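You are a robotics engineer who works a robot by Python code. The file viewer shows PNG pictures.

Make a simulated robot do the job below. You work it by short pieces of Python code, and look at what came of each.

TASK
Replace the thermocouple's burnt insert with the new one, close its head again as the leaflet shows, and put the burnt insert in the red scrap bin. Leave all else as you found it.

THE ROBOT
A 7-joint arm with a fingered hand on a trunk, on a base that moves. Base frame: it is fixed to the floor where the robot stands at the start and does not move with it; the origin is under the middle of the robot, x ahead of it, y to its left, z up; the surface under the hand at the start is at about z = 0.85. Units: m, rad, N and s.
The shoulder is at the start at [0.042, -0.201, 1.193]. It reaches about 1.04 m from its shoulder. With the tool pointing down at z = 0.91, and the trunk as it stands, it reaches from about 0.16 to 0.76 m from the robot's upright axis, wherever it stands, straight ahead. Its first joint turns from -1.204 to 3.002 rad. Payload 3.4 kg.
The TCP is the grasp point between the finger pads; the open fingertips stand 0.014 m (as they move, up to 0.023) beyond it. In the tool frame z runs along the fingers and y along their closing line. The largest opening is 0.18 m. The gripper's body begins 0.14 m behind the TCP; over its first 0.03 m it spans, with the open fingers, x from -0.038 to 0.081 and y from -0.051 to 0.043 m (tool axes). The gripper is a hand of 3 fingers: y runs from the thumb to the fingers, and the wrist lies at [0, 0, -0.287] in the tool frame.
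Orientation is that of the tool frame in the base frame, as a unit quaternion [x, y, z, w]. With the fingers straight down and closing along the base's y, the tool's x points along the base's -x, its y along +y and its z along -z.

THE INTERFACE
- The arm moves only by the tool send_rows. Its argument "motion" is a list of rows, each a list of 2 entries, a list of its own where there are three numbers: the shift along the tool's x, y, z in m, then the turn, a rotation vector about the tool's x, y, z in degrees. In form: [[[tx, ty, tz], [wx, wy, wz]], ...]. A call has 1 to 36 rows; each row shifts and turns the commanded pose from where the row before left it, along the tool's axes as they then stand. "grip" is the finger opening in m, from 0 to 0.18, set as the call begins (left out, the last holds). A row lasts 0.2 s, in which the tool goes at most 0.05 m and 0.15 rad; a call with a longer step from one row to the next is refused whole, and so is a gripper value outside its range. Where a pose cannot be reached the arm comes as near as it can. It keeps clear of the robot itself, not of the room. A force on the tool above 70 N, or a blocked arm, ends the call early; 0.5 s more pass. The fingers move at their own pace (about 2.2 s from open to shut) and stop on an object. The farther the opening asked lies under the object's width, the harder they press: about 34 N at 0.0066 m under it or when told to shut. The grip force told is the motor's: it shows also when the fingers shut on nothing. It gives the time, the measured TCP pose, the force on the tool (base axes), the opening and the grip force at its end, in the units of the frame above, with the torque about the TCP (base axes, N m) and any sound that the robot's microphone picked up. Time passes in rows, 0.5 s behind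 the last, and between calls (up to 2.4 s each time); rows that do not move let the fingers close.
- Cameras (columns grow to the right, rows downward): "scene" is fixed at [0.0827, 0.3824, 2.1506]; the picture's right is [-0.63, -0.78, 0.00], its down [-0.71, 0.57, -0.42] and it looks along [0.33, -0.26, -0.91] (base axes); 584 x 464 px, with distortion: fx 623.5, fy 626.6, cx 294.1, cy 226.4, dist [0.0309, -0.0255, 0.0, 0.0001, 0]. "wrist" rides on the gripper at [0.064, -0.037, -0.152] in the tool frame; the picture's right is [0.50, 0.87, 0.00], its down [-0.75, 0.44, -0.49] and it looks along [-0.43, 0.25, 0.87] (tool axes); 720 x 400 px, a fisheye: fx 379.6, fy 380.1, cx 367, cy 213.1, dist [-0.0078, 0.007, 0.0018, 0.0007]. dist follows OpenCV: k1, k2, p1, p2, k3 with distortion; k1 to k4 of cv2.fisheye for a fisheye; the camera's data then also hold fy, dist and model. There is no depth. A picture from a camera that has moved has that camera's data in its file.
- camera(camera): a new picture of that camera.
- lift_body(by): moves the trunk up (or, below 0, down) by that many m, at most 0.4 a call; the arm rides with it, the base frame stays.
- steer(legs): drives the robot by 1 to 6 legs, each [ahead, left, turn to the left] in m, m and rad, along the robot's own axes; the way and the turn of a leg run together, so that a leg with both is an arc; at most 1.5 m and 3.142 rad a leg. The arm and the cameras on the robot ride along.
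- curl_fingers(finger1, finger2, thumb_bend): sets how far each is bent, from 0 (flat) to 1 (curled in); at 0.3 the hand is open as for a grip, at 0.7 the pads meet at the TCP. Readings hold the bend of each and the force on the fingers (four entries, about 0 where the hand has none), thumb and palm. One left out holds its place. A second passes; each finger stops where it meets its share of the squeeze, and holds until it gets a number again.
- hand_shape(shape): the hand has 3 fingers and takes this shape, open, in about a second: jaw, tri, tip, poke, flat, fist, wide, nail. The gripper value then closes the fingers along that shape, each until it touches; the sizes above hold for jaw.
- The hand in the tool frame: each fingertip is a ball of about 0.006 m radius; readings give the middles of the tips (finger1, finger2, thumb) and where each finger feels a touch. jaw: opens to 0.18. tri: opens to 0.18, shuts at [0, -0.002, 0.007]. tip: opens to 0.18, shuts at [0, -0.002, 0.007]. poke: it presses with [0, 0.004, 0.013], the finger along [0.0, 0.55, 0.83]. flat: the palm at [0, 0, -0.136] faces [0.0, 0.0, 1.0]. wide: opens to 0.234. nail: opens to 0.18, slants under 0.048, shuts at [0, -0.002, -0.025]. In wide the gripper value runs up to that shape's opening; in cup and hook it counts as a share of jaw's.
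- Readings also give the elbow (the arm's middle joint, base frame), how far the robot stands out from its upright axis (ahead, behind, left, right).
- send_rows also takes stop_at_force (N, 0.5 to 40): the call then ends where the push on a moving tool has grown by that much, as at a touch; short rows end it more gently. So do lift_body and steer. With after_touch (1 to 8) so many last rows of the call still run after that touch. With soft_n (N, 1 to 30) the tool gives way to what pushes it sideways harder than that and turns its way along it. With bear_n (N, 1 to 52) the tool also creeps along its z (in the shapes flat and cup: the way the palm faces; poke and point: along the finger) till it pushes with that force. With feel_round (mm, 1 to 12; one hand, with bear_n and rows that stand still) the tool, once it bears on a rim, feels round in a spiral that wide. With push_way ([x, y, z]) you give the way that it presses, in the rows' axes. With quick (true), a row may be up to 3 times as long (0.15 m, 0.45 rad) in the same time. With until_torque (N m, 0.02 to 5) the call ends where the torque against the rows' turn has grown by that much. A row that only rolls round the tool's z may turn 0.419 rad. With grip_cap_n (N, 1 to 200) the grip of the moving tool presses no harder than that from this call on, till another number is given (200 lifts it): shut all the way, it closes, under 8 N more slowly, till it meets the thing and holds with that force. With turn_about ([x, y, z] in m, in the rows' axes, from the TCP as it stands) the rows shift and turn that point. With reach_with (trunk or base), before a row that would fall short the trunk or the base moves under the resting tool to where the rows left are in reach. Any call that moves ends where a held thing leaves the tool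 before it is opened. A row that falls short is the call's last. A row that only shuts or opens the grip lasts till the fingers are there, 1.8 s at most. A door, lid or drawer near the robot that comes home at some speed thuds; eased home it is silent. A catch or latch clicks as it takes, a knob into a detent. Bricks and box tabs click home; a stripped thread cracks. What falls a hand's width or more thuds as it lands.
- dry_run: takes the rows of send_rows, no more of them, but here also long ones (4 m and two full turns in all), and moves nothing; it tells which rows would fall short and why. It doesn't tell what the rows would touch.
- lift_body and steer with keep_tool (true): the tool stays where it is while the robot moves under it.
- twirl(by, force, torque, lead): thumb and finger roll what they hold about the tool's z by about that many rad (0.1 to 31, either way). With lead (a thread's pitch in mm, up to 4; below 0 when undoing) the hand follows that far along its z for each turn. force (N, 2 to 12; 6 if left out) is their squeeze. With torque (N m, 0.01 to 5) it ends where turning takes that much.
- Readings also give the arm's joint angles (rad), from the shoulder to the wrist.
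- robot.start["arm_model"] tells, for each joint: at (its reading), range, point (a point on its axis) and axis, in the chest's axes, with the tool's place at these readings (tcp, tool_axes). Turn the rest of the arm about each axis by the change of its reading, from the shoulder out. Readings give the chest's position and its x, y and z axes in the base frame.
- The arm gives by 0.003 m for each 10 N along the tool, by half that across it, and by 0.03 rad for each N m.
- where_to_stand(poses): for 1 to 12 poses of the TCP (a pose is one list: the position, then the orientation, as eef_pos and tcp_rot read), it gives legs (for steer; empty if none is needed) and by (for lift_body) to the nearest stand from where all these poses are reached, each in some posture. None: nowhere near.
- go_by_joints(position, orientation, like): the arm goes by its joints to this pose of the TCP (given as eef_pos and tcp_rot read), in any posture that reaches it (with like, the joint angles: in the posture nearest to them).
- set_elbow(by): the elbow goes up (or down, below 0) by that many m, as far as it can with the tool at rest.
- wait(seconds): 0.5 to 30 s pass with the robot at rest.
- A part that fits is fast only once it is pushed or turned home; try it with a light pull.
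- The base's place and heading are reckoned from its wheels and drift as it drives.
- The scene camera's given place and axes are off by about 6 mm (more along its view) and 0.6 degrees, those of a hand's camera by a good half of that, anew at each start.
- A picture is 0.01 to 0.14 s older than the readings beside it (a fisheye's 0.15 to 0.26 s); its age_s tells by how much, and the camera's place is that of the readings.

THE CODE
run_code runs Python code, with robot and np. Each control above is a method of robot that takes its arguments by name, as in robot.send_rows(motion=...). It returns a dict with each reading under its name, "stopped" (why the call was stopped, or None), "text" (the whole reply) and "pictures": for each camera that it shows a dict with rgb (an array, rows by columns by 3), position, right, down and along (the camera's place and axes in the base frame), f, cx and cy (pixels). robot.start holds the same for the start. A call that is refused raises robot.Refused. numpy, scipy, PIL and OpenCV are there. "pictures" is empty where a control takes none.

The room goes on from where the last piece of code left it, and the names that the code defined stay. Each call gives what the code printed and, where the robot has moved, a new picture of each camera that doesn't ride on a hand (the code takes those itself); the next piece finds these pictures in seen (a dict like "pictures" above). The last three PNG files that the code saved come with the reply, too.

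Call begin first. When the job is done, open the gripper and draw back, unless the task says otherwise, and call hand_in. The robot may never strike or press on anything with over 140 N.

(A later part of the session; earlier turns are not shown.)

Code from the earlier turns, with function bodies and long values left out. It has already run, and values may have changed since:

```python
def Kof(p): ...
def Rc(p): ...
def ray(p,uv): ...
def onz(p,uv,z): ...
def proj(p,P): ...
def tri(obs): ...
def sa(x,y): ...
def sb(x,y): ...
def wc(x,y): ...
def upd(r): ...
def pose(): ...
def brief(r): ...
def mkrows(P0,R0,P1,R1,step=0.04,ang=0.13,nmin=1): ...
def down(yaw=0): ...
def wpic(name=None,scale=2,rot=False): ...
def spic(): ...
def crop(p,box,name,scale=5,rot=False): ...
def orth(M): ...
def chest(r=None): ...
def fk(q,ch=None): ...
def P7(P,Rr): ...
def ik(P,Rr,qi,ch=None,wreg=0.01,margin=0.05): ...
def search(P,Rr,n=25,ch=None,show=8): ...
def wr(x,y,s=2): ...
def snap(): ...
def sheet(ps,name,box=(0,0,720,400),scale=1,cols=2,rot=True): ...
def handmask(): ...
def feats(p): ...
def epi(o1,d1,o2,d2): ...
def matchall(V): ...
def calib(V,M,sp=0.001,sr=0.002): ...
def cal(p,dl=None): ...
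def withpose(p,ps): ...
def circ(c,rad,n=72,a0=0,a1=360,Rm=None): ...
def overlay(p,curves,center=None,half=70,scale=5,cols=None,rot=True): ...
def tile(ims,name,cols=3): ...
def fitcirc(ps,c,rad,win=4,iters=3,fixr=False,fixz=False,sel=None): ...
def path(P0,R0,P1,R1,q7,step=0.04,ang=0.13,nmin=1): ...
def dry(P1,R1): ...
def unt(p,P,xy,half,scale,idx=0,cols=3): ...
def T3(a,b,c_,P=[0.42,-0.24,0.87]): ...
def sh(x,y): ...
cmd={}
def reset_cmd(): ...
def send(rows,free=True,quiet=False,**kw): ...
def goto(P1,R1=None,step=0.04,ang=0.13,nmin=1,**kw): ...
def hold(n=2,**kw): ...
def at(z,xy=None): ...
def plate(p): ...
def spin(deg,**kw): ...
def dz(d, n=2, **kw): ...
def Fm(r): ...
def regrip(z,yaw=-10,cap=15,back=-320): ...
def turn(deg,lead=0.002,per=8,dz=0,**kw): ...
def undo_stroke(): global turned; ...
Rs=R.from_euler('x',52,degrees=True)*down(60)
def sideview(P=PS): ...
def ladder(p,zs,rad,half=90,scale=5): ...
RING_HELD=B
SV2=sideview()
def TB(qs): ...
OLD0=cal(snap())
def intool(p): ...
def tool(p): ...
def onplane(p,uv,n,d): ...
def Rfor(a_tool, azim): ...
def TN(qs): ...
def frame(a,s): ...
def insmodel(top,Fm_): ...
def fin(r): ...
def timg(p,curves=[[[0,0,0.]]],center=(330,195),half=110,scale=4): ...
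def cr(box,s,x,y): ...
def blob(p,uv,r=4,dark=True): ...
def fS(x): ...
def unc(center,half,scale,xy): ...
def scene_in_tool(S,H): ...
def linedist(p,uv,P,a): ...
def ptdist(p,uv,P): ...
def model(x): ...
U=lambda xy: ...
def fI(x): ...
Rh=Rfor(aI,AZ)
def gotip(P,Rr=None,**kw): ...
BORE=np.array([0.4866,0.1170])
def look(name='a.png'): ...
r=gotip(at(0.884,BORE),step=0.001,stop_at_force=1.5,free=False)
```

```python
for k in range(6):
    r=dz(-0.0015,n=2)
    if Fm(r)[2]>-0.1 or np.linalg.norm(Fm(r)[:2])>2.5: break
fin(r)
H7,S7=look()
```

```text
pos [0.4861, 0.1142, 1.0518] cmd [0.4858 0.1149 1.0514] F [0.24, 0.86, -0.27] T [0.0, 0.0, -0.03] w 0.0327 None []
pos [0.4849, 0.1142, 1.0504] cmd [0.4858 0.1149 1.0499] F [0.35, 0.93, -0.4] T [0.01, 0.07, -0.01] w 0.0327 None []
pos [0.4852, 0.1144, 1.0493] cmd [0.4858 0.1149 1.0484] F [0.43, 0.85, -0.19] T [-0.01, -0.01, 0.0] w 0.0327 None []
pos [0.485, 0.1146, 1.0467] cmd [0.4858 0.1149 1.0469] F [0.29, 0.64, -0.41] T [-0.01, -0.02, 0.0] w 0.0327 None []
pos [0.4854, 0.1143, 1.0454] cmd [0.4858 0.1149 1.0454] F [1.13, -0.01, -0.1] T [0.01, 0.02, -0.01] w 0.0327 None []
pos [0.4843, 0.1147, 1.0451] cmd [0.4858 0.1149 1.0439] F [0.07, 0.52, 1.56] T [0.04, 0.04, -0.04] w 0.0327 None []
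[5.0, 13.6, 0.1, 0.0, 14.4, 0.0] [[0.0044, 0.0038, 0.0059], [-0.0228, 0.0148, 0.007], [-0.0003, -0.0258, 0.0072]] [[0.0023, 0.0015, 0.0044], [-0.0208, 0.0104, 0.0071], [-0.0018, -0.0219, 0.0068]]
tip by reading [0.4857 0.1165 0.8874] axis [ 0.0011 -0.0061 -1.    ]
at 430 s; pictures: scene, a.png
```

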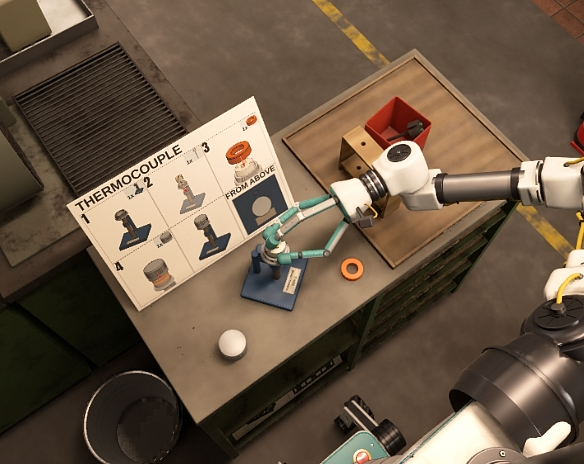

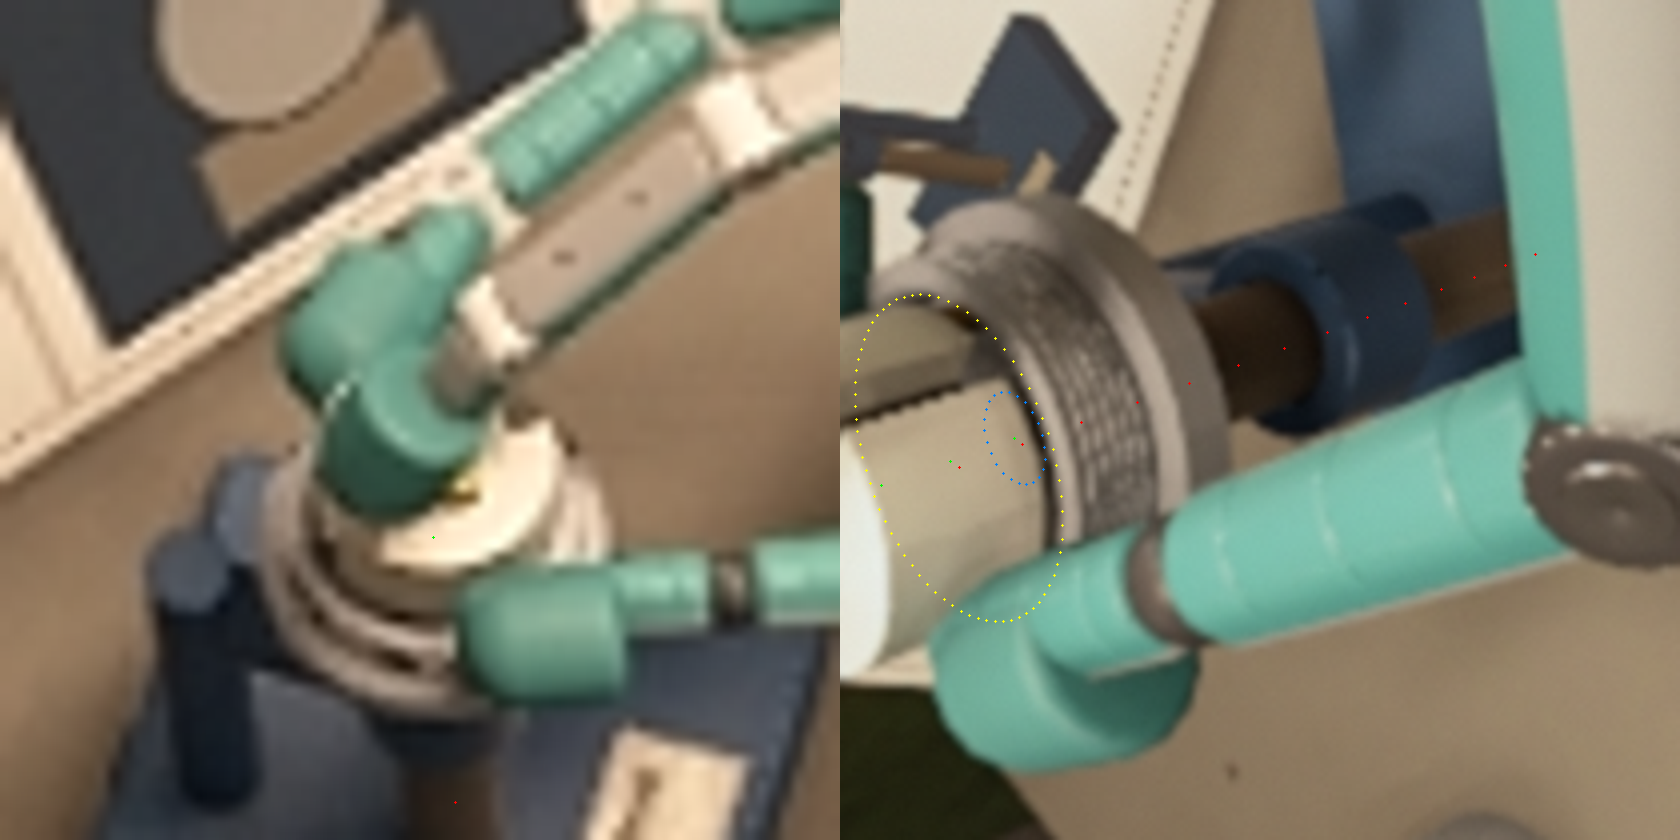

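```python
r=hold(4,grip=0.07)
P=cmd['P']+[0,0,0.004]-0.06*Rh.apply([0,0,1])
r=goto(P,Rh,step=0.012)
H8=cal(snap())
r=goto(P+[0,0,0.06],Rh,step=0.03,quiet=True)
rows=path(cmd['P'],cmd['R'],at(1.11),down(50),0,0.03,0.11)
t=robot.dry_run(motion=rows[:36])['text'];print(t)
if 'every row' in t:
    r=send(rows);print(r['joint angles'])
    r=goto(at(1.08),down(50),grip=0.09)
    H9=cal(snap())
    tile([overlay(q,[[at(1.03)]],half=80,scale=5) for q in (H8,H9)],'a.png')
```

```text
t=432.0 pos [0.4845 0.1142 1.0446] z [ 0.1706  0.9533 -0.2492] y [ 0.8657 -0.0243  0.4999] F [0.2, 0.4, -0.1] T [0.0, 0.02, -0.01] w 0.0713 gf 0.0 stop None
   innov mm [-1.3 -0.7  0.7] mrad [-1.   0.6  3.8] q7 2.105
t=433.7 pos [0.4767 0.0573 1.0642] z [ 0.1637  0.9578 -0.2362] y [ 0.8676 -0.0258  0.4967] F [0.2, 0.0, -0.3] T [-0.04, 0.03, -0.01] w 0.0713 gf 0.0 stop None
   innov mm [ 1.  -0.3  1.7] mrad [8.  2.1 4.4] q7 2.073
every row is in reach
fingertips at the last pose, as now bent (base frame): [[0.447, 0.103, 1.103], [0.493, 0.158, 1.103], [0.518, 0.09, 1.103]]
t=440.2 pos [0.4846 0.1163 1.1095] z [-0.0017  0.0036 -1.    ] y [-0.7695  0.6386  0.0036] F [0.3, -1.4, 0.0] T [-0.02, 0.02, 0.01] w 0.0713 gf 0.0 stop None
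   innov mm [-2.2 -0.7 -0.5] mrad [3.6 1.7 5.4] q7 1.772
[1.52, 0.661, -1.499, 1.744, -1.607, 1.614, 1.772]
t=441.0 pos [0.4864 0.1172 1.0804] z [ 0.0001  0.0045 -1.    ] y [-0.7695  0.6386  0.0028] F [-0.3, 0.2, -0.7] T [-0.05, 0.03, -0.01] w 0.0886 gf 0.0 stop None
   innov mm [-0.4  0.2  0.4] mrad [ 4.5 -0.1  5.4] q7 1.77
at 442 s; pictures: scene, a.png
```

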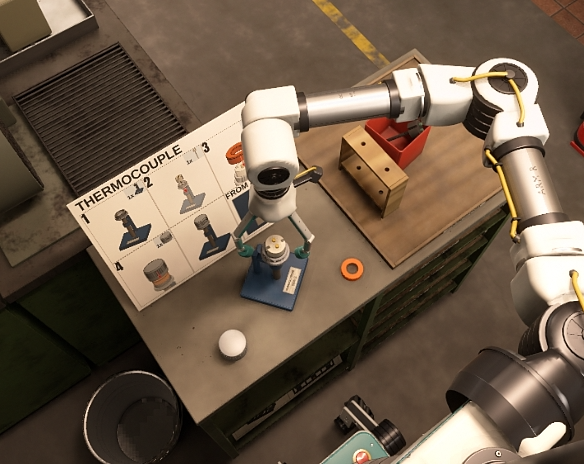

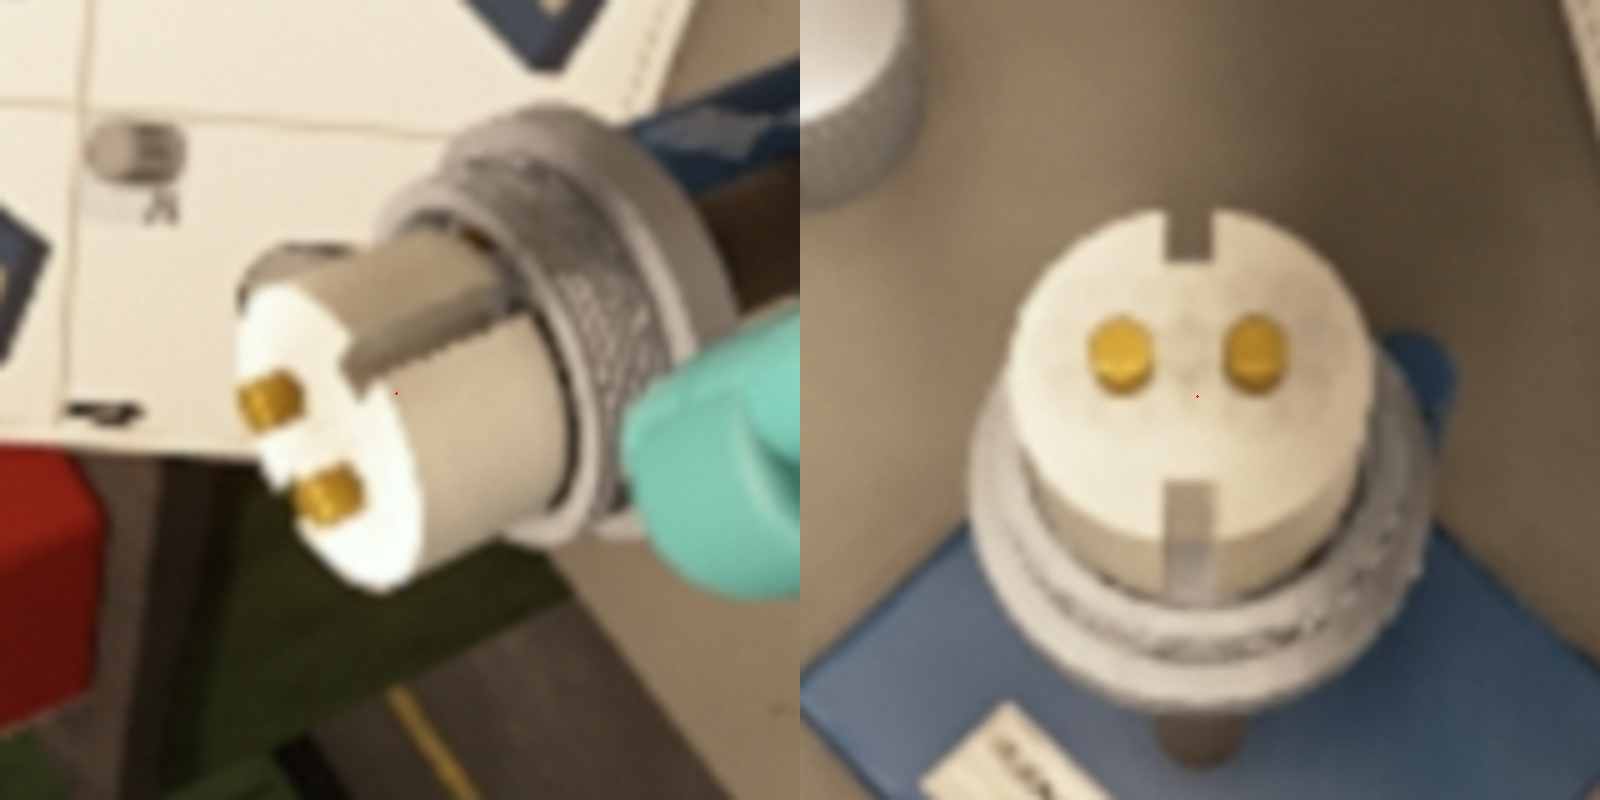

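```python
u=lambda xy:unt(H9,at(1.03),xy,80,5)
a=onz(H9,u((1121,348)),1.048);b=onz(H9,u((1255,346)),1.048);print(a,b,np.degrees(np.arctan2(*(a-b)[1::-1]))-90)
a=onz(H9,u((1188,482)),1.042);b=onz(H9,u((1189,261)),1.042);SL=np.degrees(np.arctan2(*(b-a)[1::-1]));print(a,b,SL)
print(fitcirc([H9],at(1.042),0.0194,win=4,fixz=True))
Y0=SL-60
goto(at(1.07,BORE),down(Y0),grip=0.06)
goto(at(1.0445,BORE),down(Y0),step=0.008)
hold(2,grip=0.048,quiet=True)
r=hold(5,grip=0.0,grip_cap_n=8);fin(r)
B=cal(snap());tile([overlay(q,[[q['tcp']]],half=100,scale=4) for q in (B,)],'a.png')
```

```text
[0.4787 0.1163 1.048 ] [0.4925 0.1141 1.048 ] 80.90819915586721
[0.4833 0.1026 1.042 ] [0.4879 0.1281 1.042 ] 79.83698701364362
(array([0.4858, 0.1153, 1.042 ]), np.float64(0.0195976035046065), np.float64(0.00013253985925566585), 84)
t=443.1 pos [0.4861 0.1163 1.0698] z [-0.0003  0.002  -1.    ] y [-0.337   0.9415  0.002 ] F [-0.5, 0.7, 0.7] T [0.03, 0.03, 0.0] w 0.0599 gf 0.0 stop None
   innov mm [-0.5 -0.7 -0.2] mrad [ 2.   0.3 -2.4] q7 2.302
t=444.4 pos [0.4871 0.116  1.0454] z [-0.002  -0.0003 -1.    ] y [-0.3389  0.9408  0.0003] F [0.6, 0.3, 0.3] T [0.02, -0.01, -0.04] w 0.06 gf 0.1 stop None
   innov mm [ 0.5 -1.   0.9] mrad [-0.3  2.  -0.5] q7 2.295
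t=447.4 pos [0.4871 0.116  1.0452] z [ 0.  0. -1.] y [-0.3389  0.9408  0.    ] F [-0.4, -0.8, 1.4] T [-0.01, -0.04, -0.02] w 0.0345 gf 5.8 stop None
   innov mm [ 0.4 -0.7  0.5] mrad [ 0.1 -0.5 -0.4] q7 2.295
[5.4, 5.3, 0.0, 0.0, 5.2, 0.0] [[0.021, 0.0125, 0.0067], [-0.02, 0.0127, 0.0071], [0.0004, -0.0222, 0.0065]] [[0.0161, 0.0101, 0.0071], [-0.0162, 0.0105, 0.0073], [0.0001, -0.0187, 0.0069]]
at 448 s; pictures: scene, a.png
```

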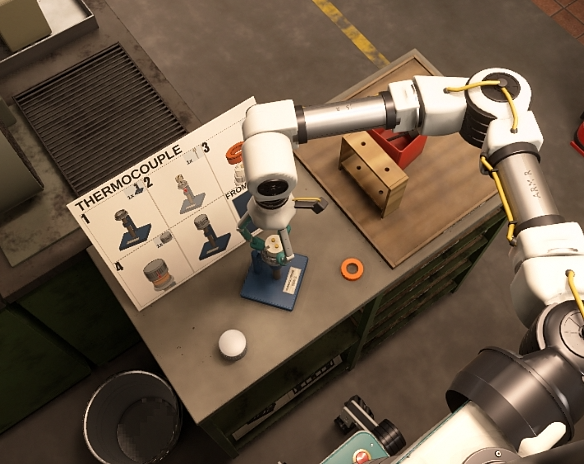

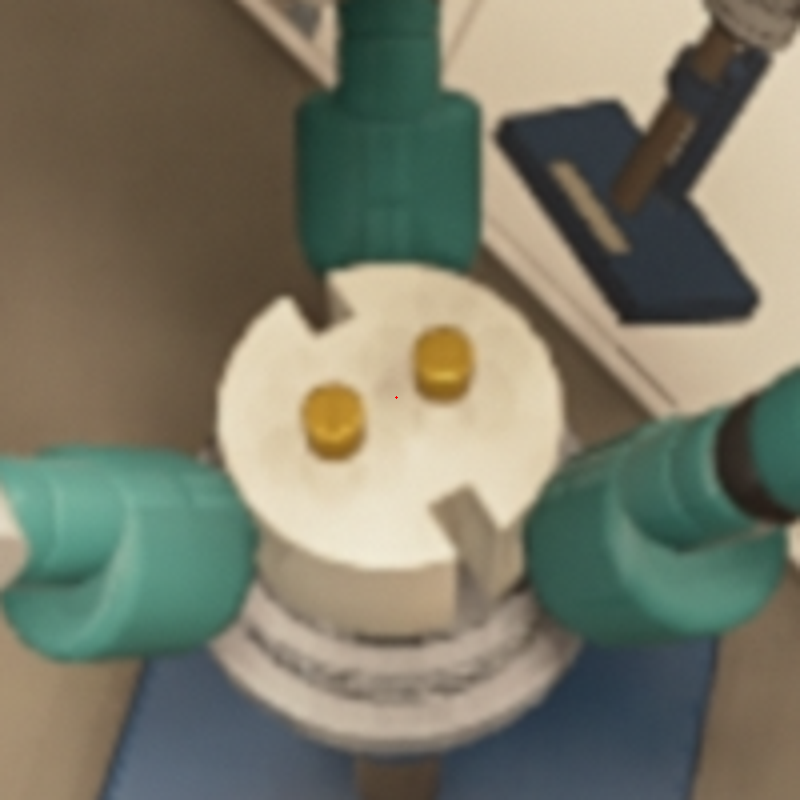

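```python
r=dz(0.002)
r=turn(125.6-80.3,lead=0,per=5,until_torque=0.15)
B=cal(snap())
pins=[[0.4779,0.130,1.0195],[0.4961,0.1043,1.0195]]
tile([overlay(q,[[q['tcp']]],half=100,scale=4) for q in (B,OLD0)],'a.png')
print(B['rot'].as_euler('zyx',degrees=True),OLD0['rot'].as_euler('zyx',degrees=True))
```

```text
pos [0.486, 0.1161, 1.0462] cmd [0.4867 0.1167 1.0467] F [0.48, 0.11, 0.05] T [0.02, -0.04, 0.03] w 0.0345 None []
pos [0.487, 0.1163, 1.0466] cmdz 1.0467 F [0.1, 0.14, -0.48] T [0.03, -0.01, 0.0] q7 1.513 w 0.0345 None []
[ 115.1631    0.0353 -179.8418] [ 113.9234    0.0961 -179.9375]
at 452 s; pictures: scene, a.png
```

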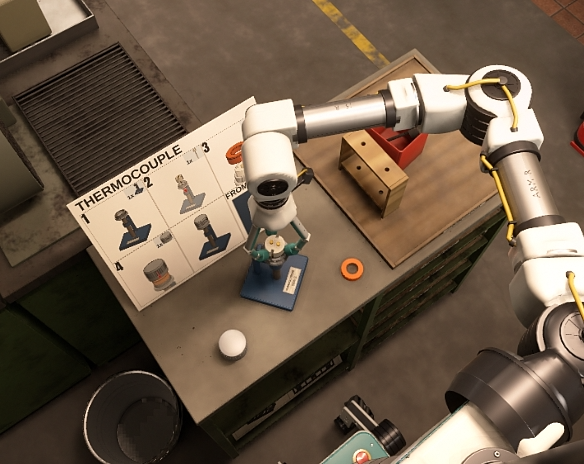

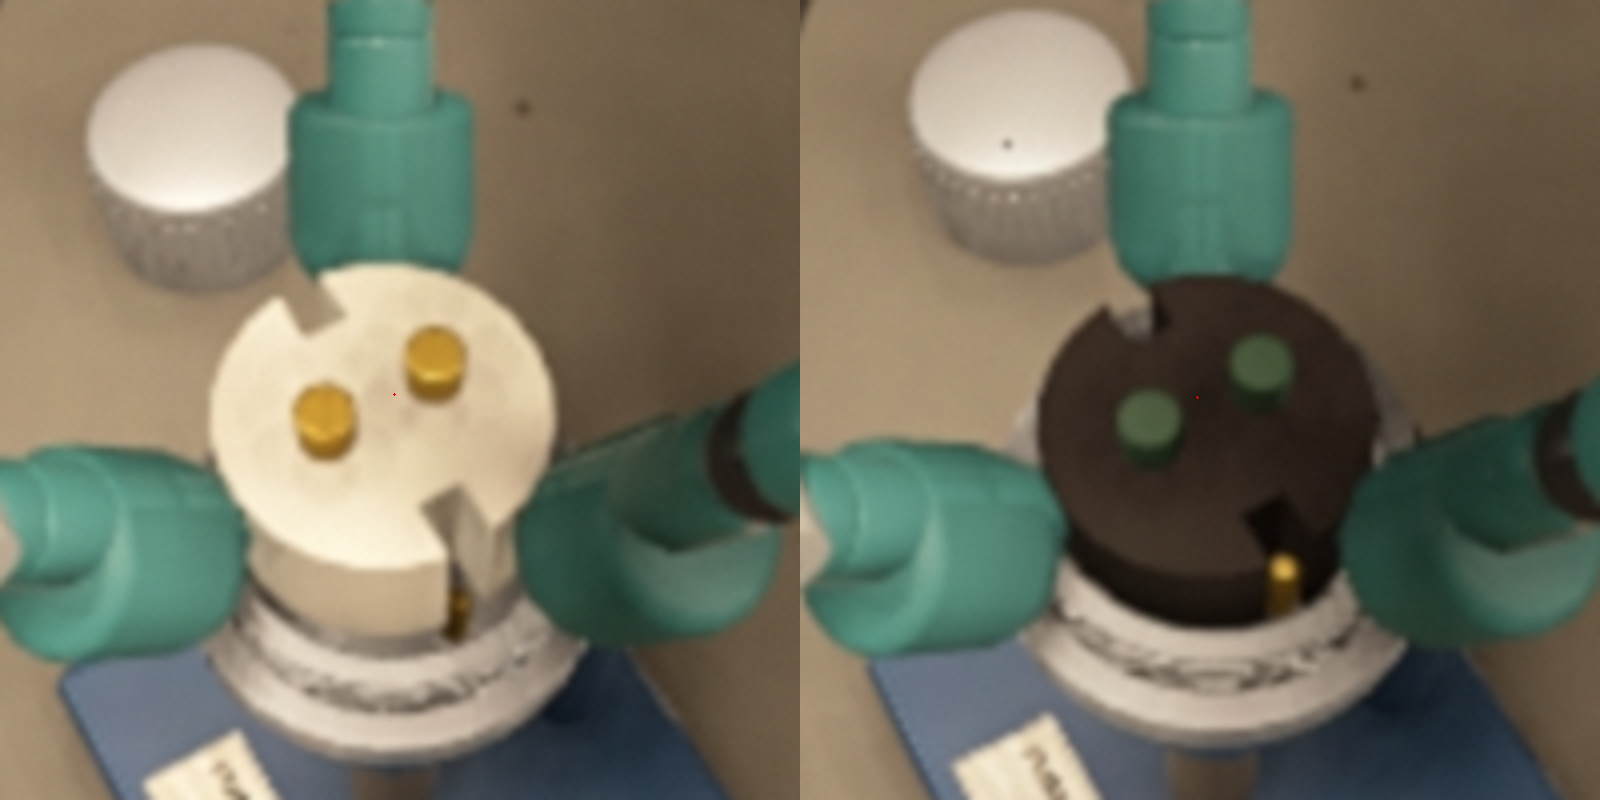

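```python
for k in range(9):
    r=dz(-0.002,n=2)
    if Fm(r)[2]>2.5 or np.linalg.norm(Fm(r)[:2])>4: break
fin(r)
B=cal(snap())
tile([overlay(q,[[q['tcp']]],half=100,scale=4) for q in (B,OLD0)],'a.png')
```

```text
pos [0.4869, 0.1168, 1.0444] cmd [0.4867 0.1167 1.0447] F [0.14, 0.0, -0.05] T [0.02, -0.01, 0.0] w 0.0345 None []
pos [0.4864, 0.1178, 1.0432] cmd [0.4867 0.1167 1.0427] F [0.3, 0.13, 0.24] T [0.03, -0.01, 0.02] w 0.0344 None []
pos [0.486, 0.1162, 1.0409] cmd [0.4867 0.1167 1.0407] F [0.51, 0.25, -0.06] T [-0.02, -0.03, -0.01] w 0.035 None []
pos [0.4855, 0.1171, 1.038] cmd [0.4867 0.1167 1.0387] F [0.23, 0.06, -0.04] T [0.0, 0.0, -0.01] w 0.0355 None []
pos [0.4871, 0.1179, 1.0368] cmd [0.4867 0.1167 1.0367] F [-0.34, -0.27, 0.27] T [0.02, -0.01, 0.0] w 0.0355 None []
pos [0.4883, 0.1168, 1.0351] cmd [0.4867 0.1167 1.0347] F [0.22, 0.0, -0.01] T [-0.02, 0.02, 0.01] w 0.0355 None []
pos [0.4868, 0.116, 1.0328] cmd [0.4867 0.1167 1.0327] F [0.17, -0.34, 4.2] T [0.0, 0.06, 0.01] w 0.0363 None []
[10.9, 8.5, 0.0, 0.1, 8.0, 0.1] [[0.0195, 0.0115, 0.0064], [-0.02, 0.0119, 0.0075], [-0.0008, -0.0244, 0.0069]] [[0.0183, 0.0101, 0.009], [-0.0166, 0.0087, 0.008], [0.0001, -0.0204, 0.0072]]
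at 461 s; pictures: scene, a.png
```

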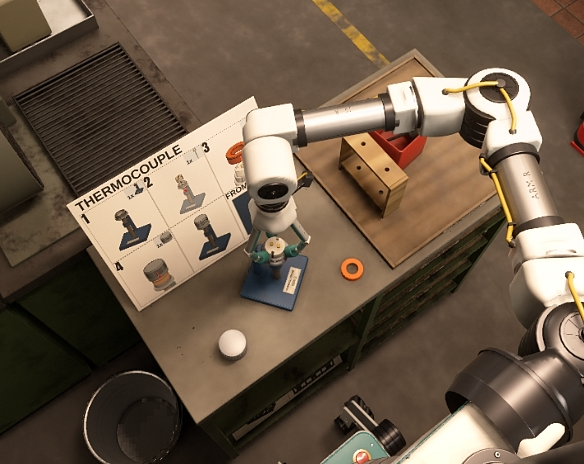

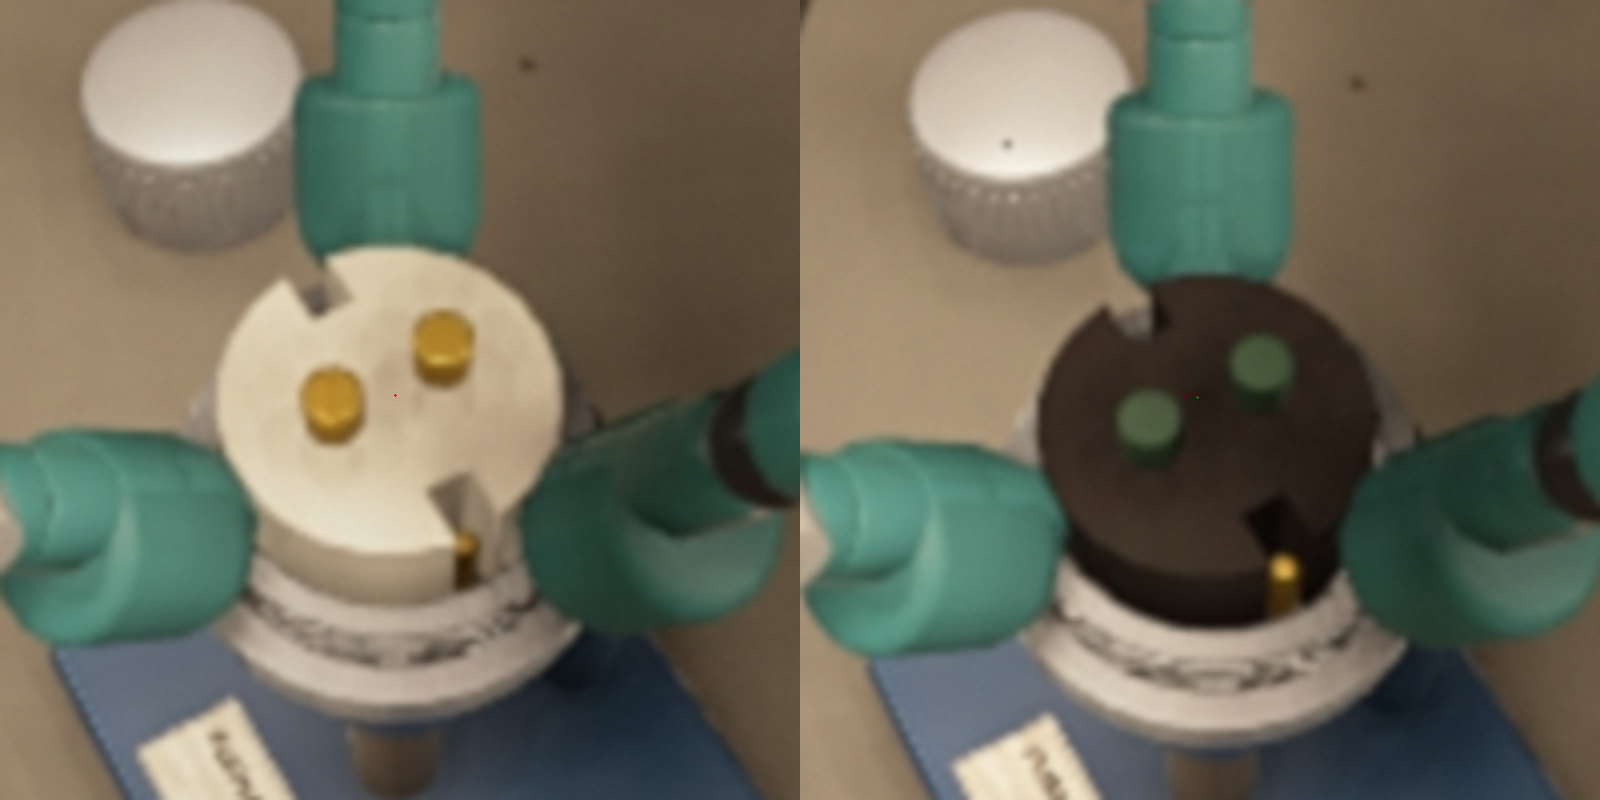

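```python
dz(0.001)
hold(3,grip=0.055)
goto(at(1.058,BORE),down(80.6),step=0.008)
hold(4,grip=0.021)
goto(at(1.048,BORE),down(80.6),step=0.004)
for k in range(9):
    r=dz(-0.0015,n=2)
    if Fm(r)[2]>7: break
fin(r)
B=cal(snap())
goto(at(1.07,BORE),down(80.6),step=0.008)
goto(at(1.10),down(60),quiet=True,grip=0.15)
SV3=sideview()
tile([overlay(B,[[B['tcp']]],half=80,scale=4)]+[overlay(q,[circ(at(1.030),0.0194)],center=proj(q,at(1.015))[0],half=80,scale=4) for q in (SV3,SV2)],'a.png')
```

```text
pos [0.4866, 0.1161, 1.0329] cmd [0.4867 0.1167 1.0337] F [0.73, -0.38, 2.83] T [-0.02, 0.07, -0.04] w 0.0363 None []
t=463.2 pos [0.4865 0.1167 1.033 ] z [ 0.0006  0.0028 -1.    ] y [-0.9051  0.4252  0.0006] F [-0.1, 0.3, -0.2] T [0.04, -0.01, 0.02] w 0.0552 gf 0.1 stop None
   innov mm [-0.2 -0.  -0.7] mrad [ 2.8 -1.1 -5.1] q7 1.511
t=464.5 pos [0.4855 0.1168 1.0567] z [ 0.0018  0.0041 -1.    ] y [-0.9863  0.1649 -0.0011] F [0.6, 0.2, 0.6] T [-0.04, -0.01, 0.02] w 0.0552 gf 0.0 stop None
   innov mm [-1.1 -0.2 -1.3] mrad [ 4.1 -1.8 -1.6] q7 1.241
t=466.3 pos [0.4856 0.1169 1.0569] z [ 0.0018  0.0041 -1.    ] y [-0.9863  0.1649 -0.0011] F [-0.2, 0.4, -0.2] T [0.02, 0.02, -0.03] w 0.0223 gf 0.1 stop None
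   innov mm [-0.7 -0.1 -0.8] mrad [ 3.1 -1.3 -1.2] q7 1.241
t=467.3 pos [0.4862 0.1187 1.0487] z [ 0.0018  0.0041 -1.    ] y [-0.9863  0.1649 -0.0011] F [0.7, 0.0, 0.9] T [-0.02, 0.03, -0.02] w 0.0223 gf 0.0 stop None
   innov mm [-0.4  1.7  0.7] mrad [ 4.1 -1.8 -1.6] q7 1.239
pos [0.4859, 0.1172, 1.0489] cmd [0.4865 0.1174 1.0467] F [0.18, -0.05, 0.07] T [0.0, 0.0, -0.03] w 0.0223 None []
pos [0.4855, 0.1174, 1.0468] cmd [0.4865 0.1174 1.0452] F [-0.76, -0.24, 1.87] T [0.0, -0.01, 0.01] w 0.0223 None []
pos [0.4851, 0.117, 1.0467] cmd [0.4865 0.1174 1.0437] F [-0.65, -0.3, 4.83] T [-0.09, 0.07, 0.0] w 0.0219 None []
pos [0.4855, 0.1166, 1.0473] cmd [0.4865 0.1174 1.0422] F [-0.47, -0.89, 8.41] T [-0.1, 0.07, 0.0] w 0.0219 None []
[7.5, 1.2, 0.0, 0.1, 0.0, 0.0] [[0.0134, 0.0082, 0.007], [-0.015, 0.0078, 0.0074], [-0.0001, -0.0171, 0.0069]] [[0.014, 0.008, 0.0147], [-0.0139, 0.0067, 0.0144], None]
t=473.8 pos [0.4852 0.1167 1.0715] z [ 0.0054 -0.0033 -1.    ] y [-0.9865  0.1634 -0.0059] F [0.7, -0.9, 0.3] T [0.02, -0.01, 0.0] w 0.0211 gf 0.1 stop None
   innov mm [-1.4 -0.3  1.5] mrad [-3.3 -5.4 -0.1] q7 1.25
t=478.1 pos [0.4877 0.0735 1.0605] z [ 0.0016  0.7874 -0.6165] y [-0.8647  0.3107  0.3946] F [0.2, -0.4, -0.5] T [-0.02, 0.0, 0.02] w 0.1515 gf 0.0 stop None
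   innov mm [ 0.7 -1.5  0.5] mrad [-1.   1.  -2.9] q7 0.639
at 479 s; pictures: scene, a.png
```

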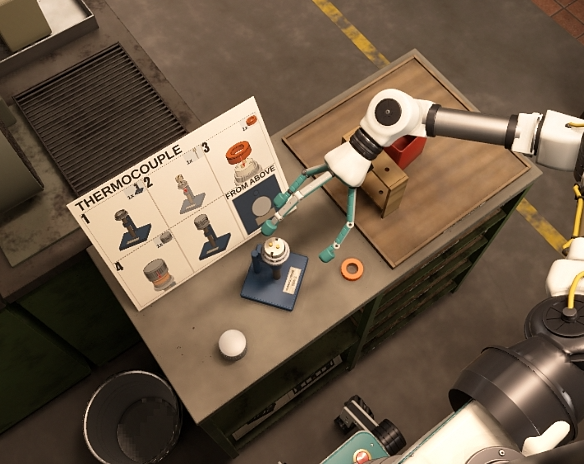

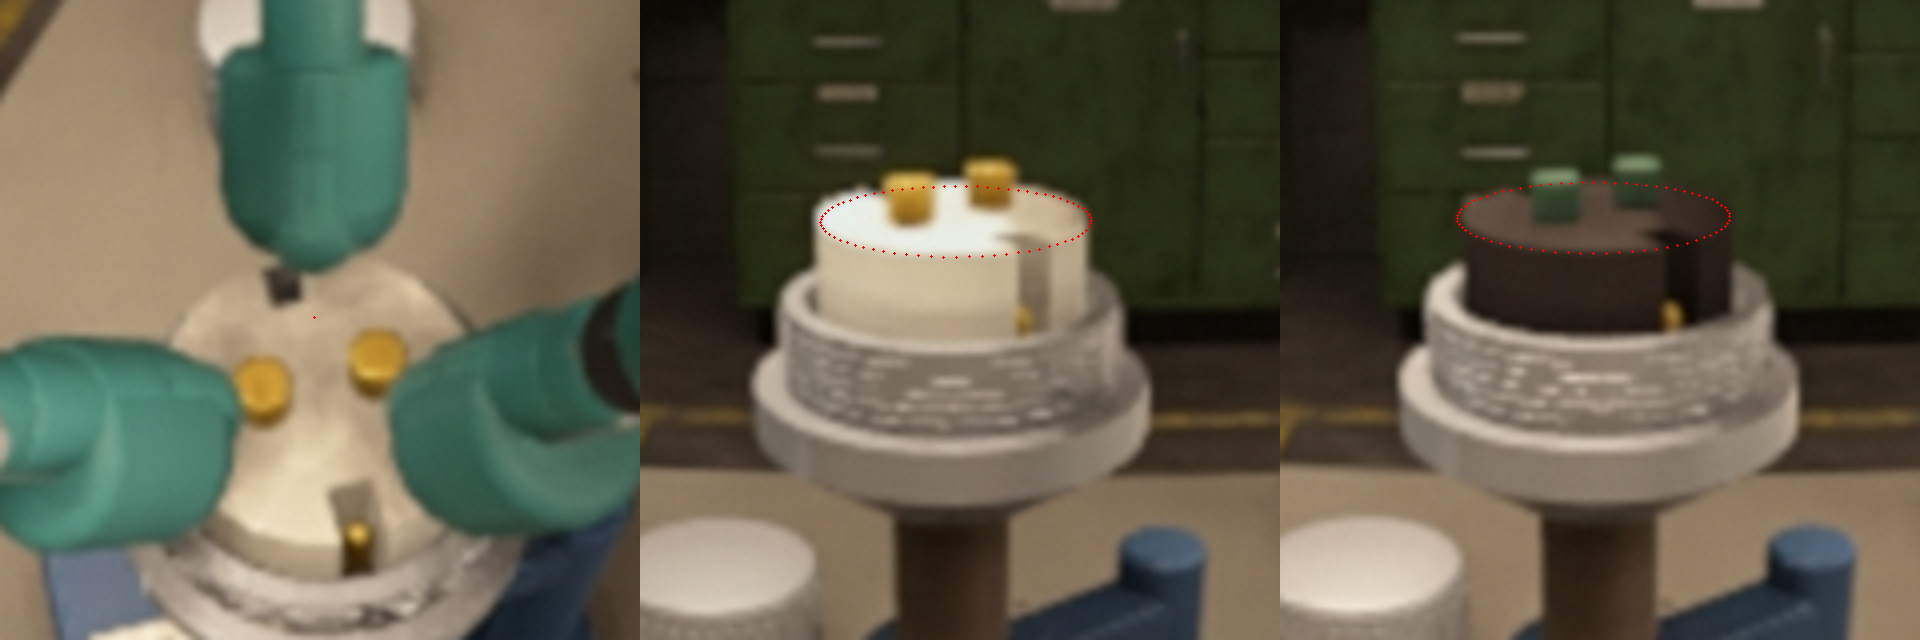

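```python
goto([0.487,0.075,1.11],Rs,quiet=True)
goto([0.44,0.0,1.10],down(60),quiet=True,grip=0.075)
RXY=np.array([0.3995,-0.027])
goto(at(0.93,RXY),down(60),step=0.03)
goto(at(0.905,RXY),down(60),step=0.01)
Q=cal(snap());rc=fitcirc([Q],at(0.8645,RXY),0.0243,win=4,fixz=True);print(rc)
RXY=(RXY+rc[0][:2])/2
r=goto(at(0.8665,RXY),down(60),step=0.004,stop_at_force=3)
hold(2,grip=0.058,quiet=True)
r=hold(6,grip=0.0,grip_cap_n=10);fin(r)
dz(0.01,n=3);r=dz(0.03,n=3);fin(r)
B=cal(snap())
tile([timg(q,[circ([0,0,0.0],0.0243)],center=(367,200),half=100,scale=4) for q in (B,RING_HELD)],'a.png')
```

```text
t=483.3 pos [ 0.4    -0.0272  0.9305] z [ 0.002  -0.0035 -1.    ] y [-0.8683  0.4961 -0.0035] F [-0.8, -0.1, 1.2] T [0.0, 0.01, -0.03] w 0.0756 gf 0.1 stop None
   innov mm [ 0.5 -0.2  0.5] mrad [-3.5 -2.   4.5] q7 1.456
t=484.5 pos [ 0.3997 -0.0273  0.9039] z [ 0.002  -0.0035 -1.    ] y [-0.8683  0.4961 -0.0035] F [0.2, 0.0, 0.3] T [0.0, 0.01, -0.02] w 0.0756 gf 0.1 stop None
   innov mm [ 0.2 -0.3 -1.1] mrad [-3.5 -2.   4.5] q7 1.463
(array([ 0.3994, -0.0258,  0.8645]), np.float64(0.024225293182473503), np.float64(0.00012915637795714655), 76)
t=487.4 pos [ 0.4001 -0.0262  0.8681] z [ 0.002  -0.0035 -1.    ] y [-0.8683  0.4961 -0.0035] F [0.3, -0.2, -1.0] T [0.03, 0.0, -0.03] w 0.0756 gf 0.0 stop None
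   innov mm [0.7 0.2 1.6] mrad [-3.5 -2.   4.5] q7 1.457
t=490.6 pos [ 0.4001 -0.0264  0.8678] z [ 0.002  -0.0035 -1.    ] y [-0.8683  0.4961 -0.0035] F [-0.5, -0.7, -1.2] T [-0.02, 0.01, -0.01] w 0.0437 gf 9.8 stop None
   innov mm [ 0.5 -0.1  0.9] mrad [-2.6 -1.5  3.4] q7 1.457
[9.1, 9.3, 0.1, 0.0, 9.4, 0.1] [[0.0247, 0.0139, 0.0073], [-0.0241, 0.0143, 0.0071], [0.0007, -0.0272, 0.0067]] [[0.0204, 0.0132, 0.0071], [-0.0209, 0.0122, 0.0071], [0.0001, -0.0225, 0.0067]]
pos [0.3993, -0.0273, 0.876] cmd [ 0.3996 -0.0263  0.8769] F [0.1, 0.31, -0.42] T [0.01, 0.0, 0.0] w 0.0437 None []
pos [0.3998, -0.0265, 0.9064] cmd [ 0.3996 -0.0263  0.9069] F [-0.2, 0.07, 0.12] T [0.02, 0.03, 0.02] w 0.0437 None []
[9.1, 9.2, 0.0, 0.1, 9.6, 0.1] [[0.0247, 0.0139, 0.0073], [-0.0241, 0.0143, 0.0071], [0.0007, -0.0272, 0.0067]] [[0.0206, 0.0136, 0.007], [-0.0208, 0.0124, 0.0069], [-0.0001, -0.0235, 0.0068]]
at 494 s; pictures: scene, a.png
```

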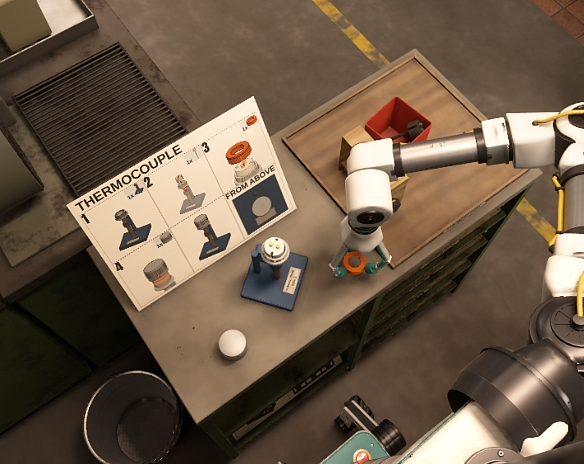

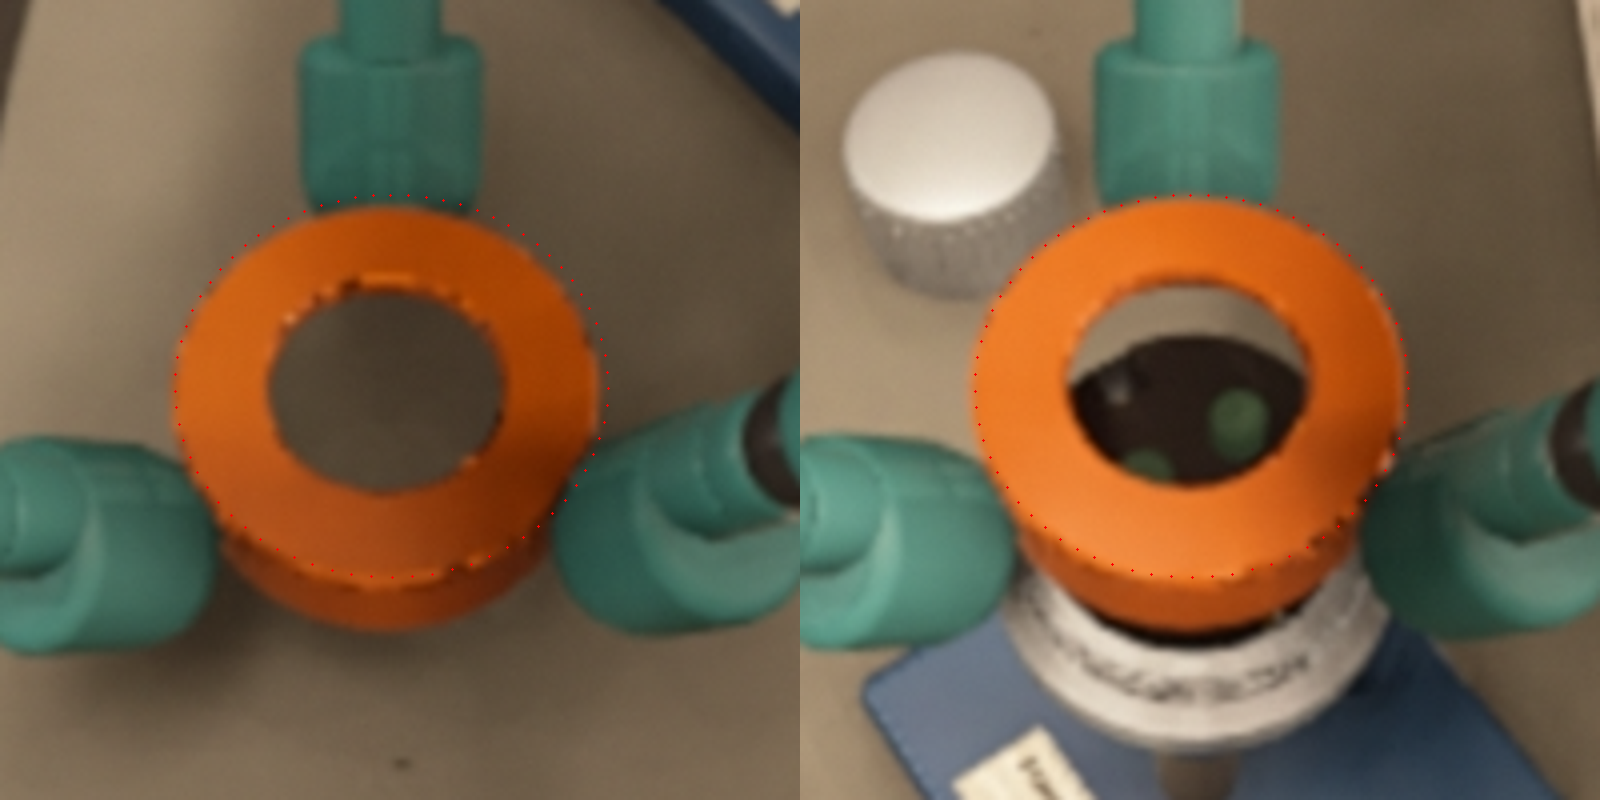

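```python
goto(at(1.085,RXY),down(60),quiet=True)
goto(at(1.08,BORE),down(60),step=0.03)
goto(at(1.065,BORE),down(60),step=0.01)
goto(at(1.0555,BORE),down(60),step=0.005)
B=cal(snap())
tile([timg(q,[circ([0,0,0.0],0.0243)],center=(367,180),half=100,scale=4) for q in (B,RING_HELD)],'a.png')
```

```text
t=497.5 pos [0.4866 0.1156 1.0803] z [-0.0017 -0.001  -1.    ] y [-0.8638  0.5038  0.001 ] F [0.0, -0.2, -0.3] T [0.04, -0.02, -0.03] w 0.0446 gf 9.9 stop None
   innov mm [ 0.  -1.4  0.3] mrad [-1.   1.7 -4.4] q7 1.597
t=498.3 pos [0.4879 0.1167 1.0651] z [-0.0017 -0.001  -1.    ] y [-0.8638  0.5038  0.001 ] F [0.6, -0.2, -0.7] T [-0.02, -0.02, -0.01] w 0.0446 gf 9.7 stop None
   innov mm [ 1.3 -0.3  0.1] mrad [-1.   1.7 -4.4] q7 1.597
t=499.1 pos [0.4862 0.1175 1.0556] z [-0.0027  0.0007 -1.    ] y [-0.8674  0.4976  0.0027] F [-0.6, 0.6, 0.2] T [0.0, -0.03, 0.0] w 0.0446 gf 9.7 stop None
   innov mm [-0.4  0.5  0.1] mrad [0.7 2.7 2.8] q7 1.588
at 500 s; pictures: scene, a.png
```

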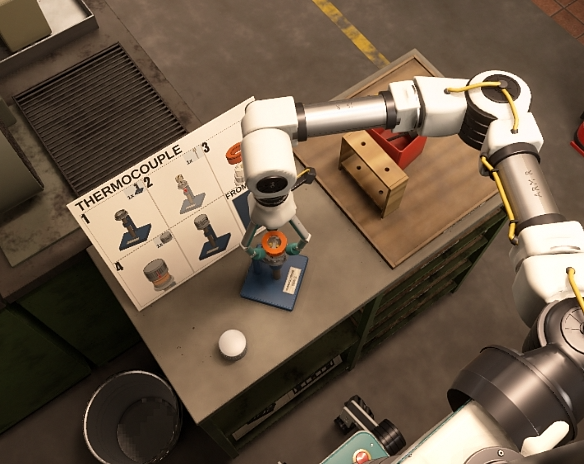

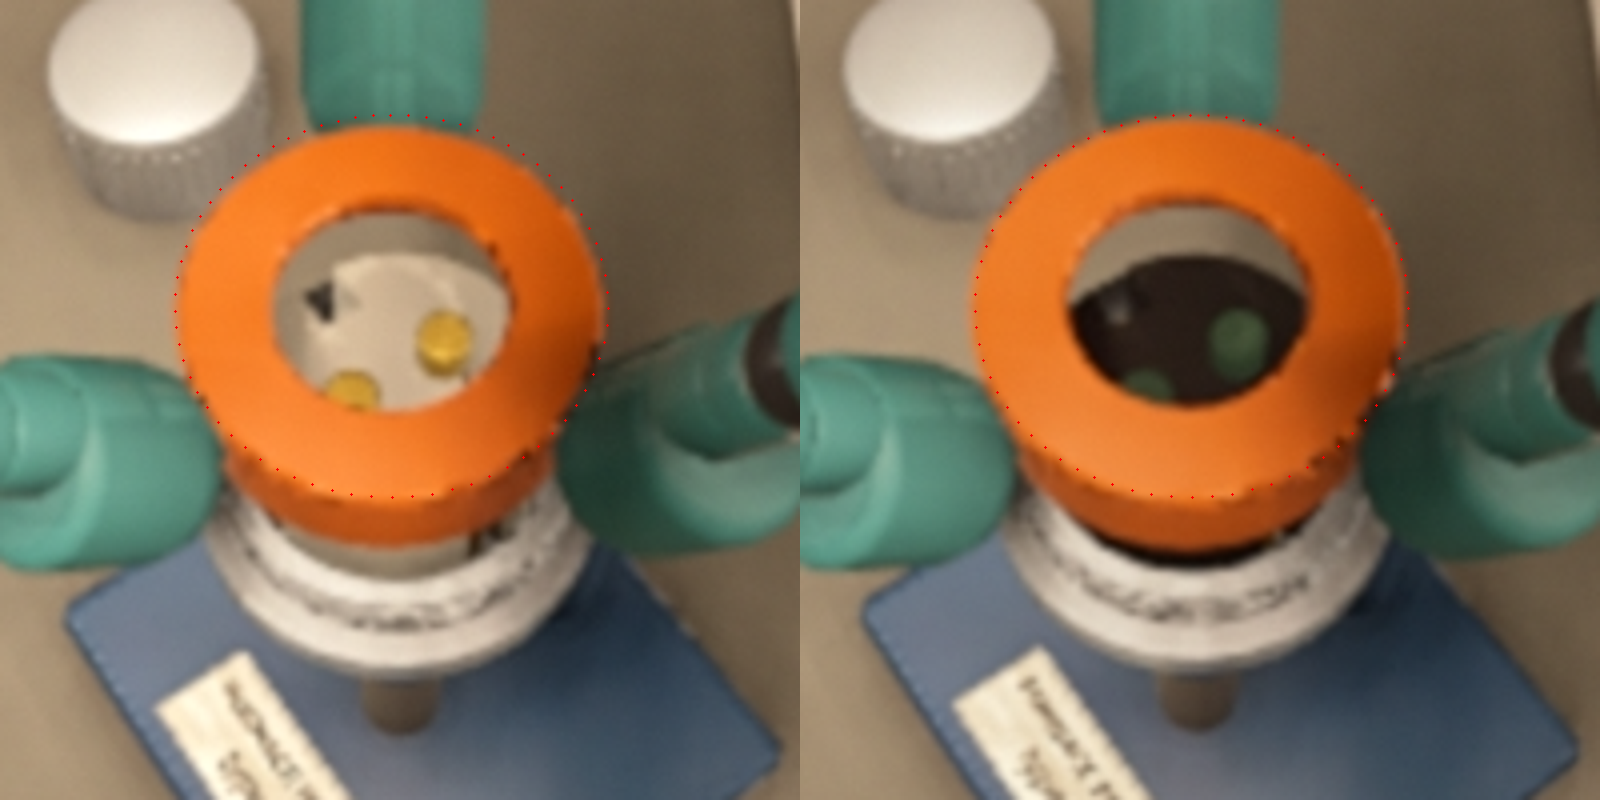

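```python
for k in range(14):
    r=dz(-0.002,n=2)
    if Fm(r)[2]>7 or np.linalg.norm(Fm(r)[:2])>5: break
fin(r)
B=cal(snap())
tile([timg(q,[circ([0,0,0.0],0.0243)],center=(367,180),half=100,scale=4) for q in (B,)],'a.png')
```

```text
pos [0.4865, 0.1162, 1.0543] cmd [0.4865 0.1171 1.0535] F [-0.02, 0.3, 0.02] T [0.02, 0.01, -0.03] w 0.0447 None []
pos [0.488, 0.1163, 1.0512] cmd [0.4865 0.1171 1.0515] F [-0.3, -0.35, 0.0] T [-0.01, 0.0, -0.03] w 0.0446 None []
pos [0.4863, 0.1183, 1.0482] cmd [0.4865 0.1171 1.0495] F [-0.11, -0.19, -0.33] T [0.05, 0.0, 0.03] w 0.0446 None []
pos [0.4868, 0.1185, 1.0459] cmd [0.4865 0.1171 1.0475] F [0.14, 0.07, -0.19] T [-0.01, -0.01, 0.02] w 0.0446 None []
pos [0.4868, 0.1177, 1.0439] cmd [0.4865 0.1171 1.0455] F [0.23, -0.18, -0.16] T [-0.02, 0.0, -0.04] w 0.0446 None []
pos [0.488, 0.1188, 1.0428] cmd [0.4865 0.1171 1.0435] F [0.18, -0.06, 0.27] T [-0.01, 0.0, 0.01] w 0.0446 None []
pos [0.4873, 0.1176, 1.0403] cmd [0.4865 0.1171 1.0415] F [0.29, 0.23, 0.1] T [-0.01, -0.01, -0.02] w 0.0445 None []
pos [0.4879, 0.1176, 1.0382] cmd [0.4865 0.1171 1.0395] F [0.03, -0.06, 0.06] T [-0.02, 0.03, -0.02] w 0.0445 None []
pos [0.4877, 0.1173, 1.0365] cmd [0.4865 0.1171 1.0375] F [0.08, -0.11, -0.19] T [0.04, 0.0, -0.03] w 0.0445 None []
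pos [0.4876, 0.1167, 1.036] cmd [0.4865 0.1171 1.0355] F [-0.37, -0.87, 3.41] T [-0.05, -0.05, -0.03] w 0.0455 None ['heard: snap']
pos [0.4874, 0.1166, 1.0355] cmd [0.4865 0.1171 1.0335] F [0.98, -0.24, 5.5] T [-0.04, 0.0, -0.02] w 0.0455 None []
pos [0.4871, 0.1167, 1.034] cmd [0.4865 0.1171 1.0315] F [0.41, -0.79, 8.54] T [-0.03, -0.06, -0.06] w 0.0456 None []
[10.7, 10.4, 0.1, 0.0, 10.7, 0.1] [[0.0238, 0.0138, 0.0057], [-0.0247, 0.013, 0.0063], [-0.0003, -0.0276, 0.0072]] [[0.021, 0.0118, 0.0062], [-0.0213, 0.0117, 0.0058], [0.0007, -0.0248, 0.007]]
at 514 s; pictures: scene, a.png
```

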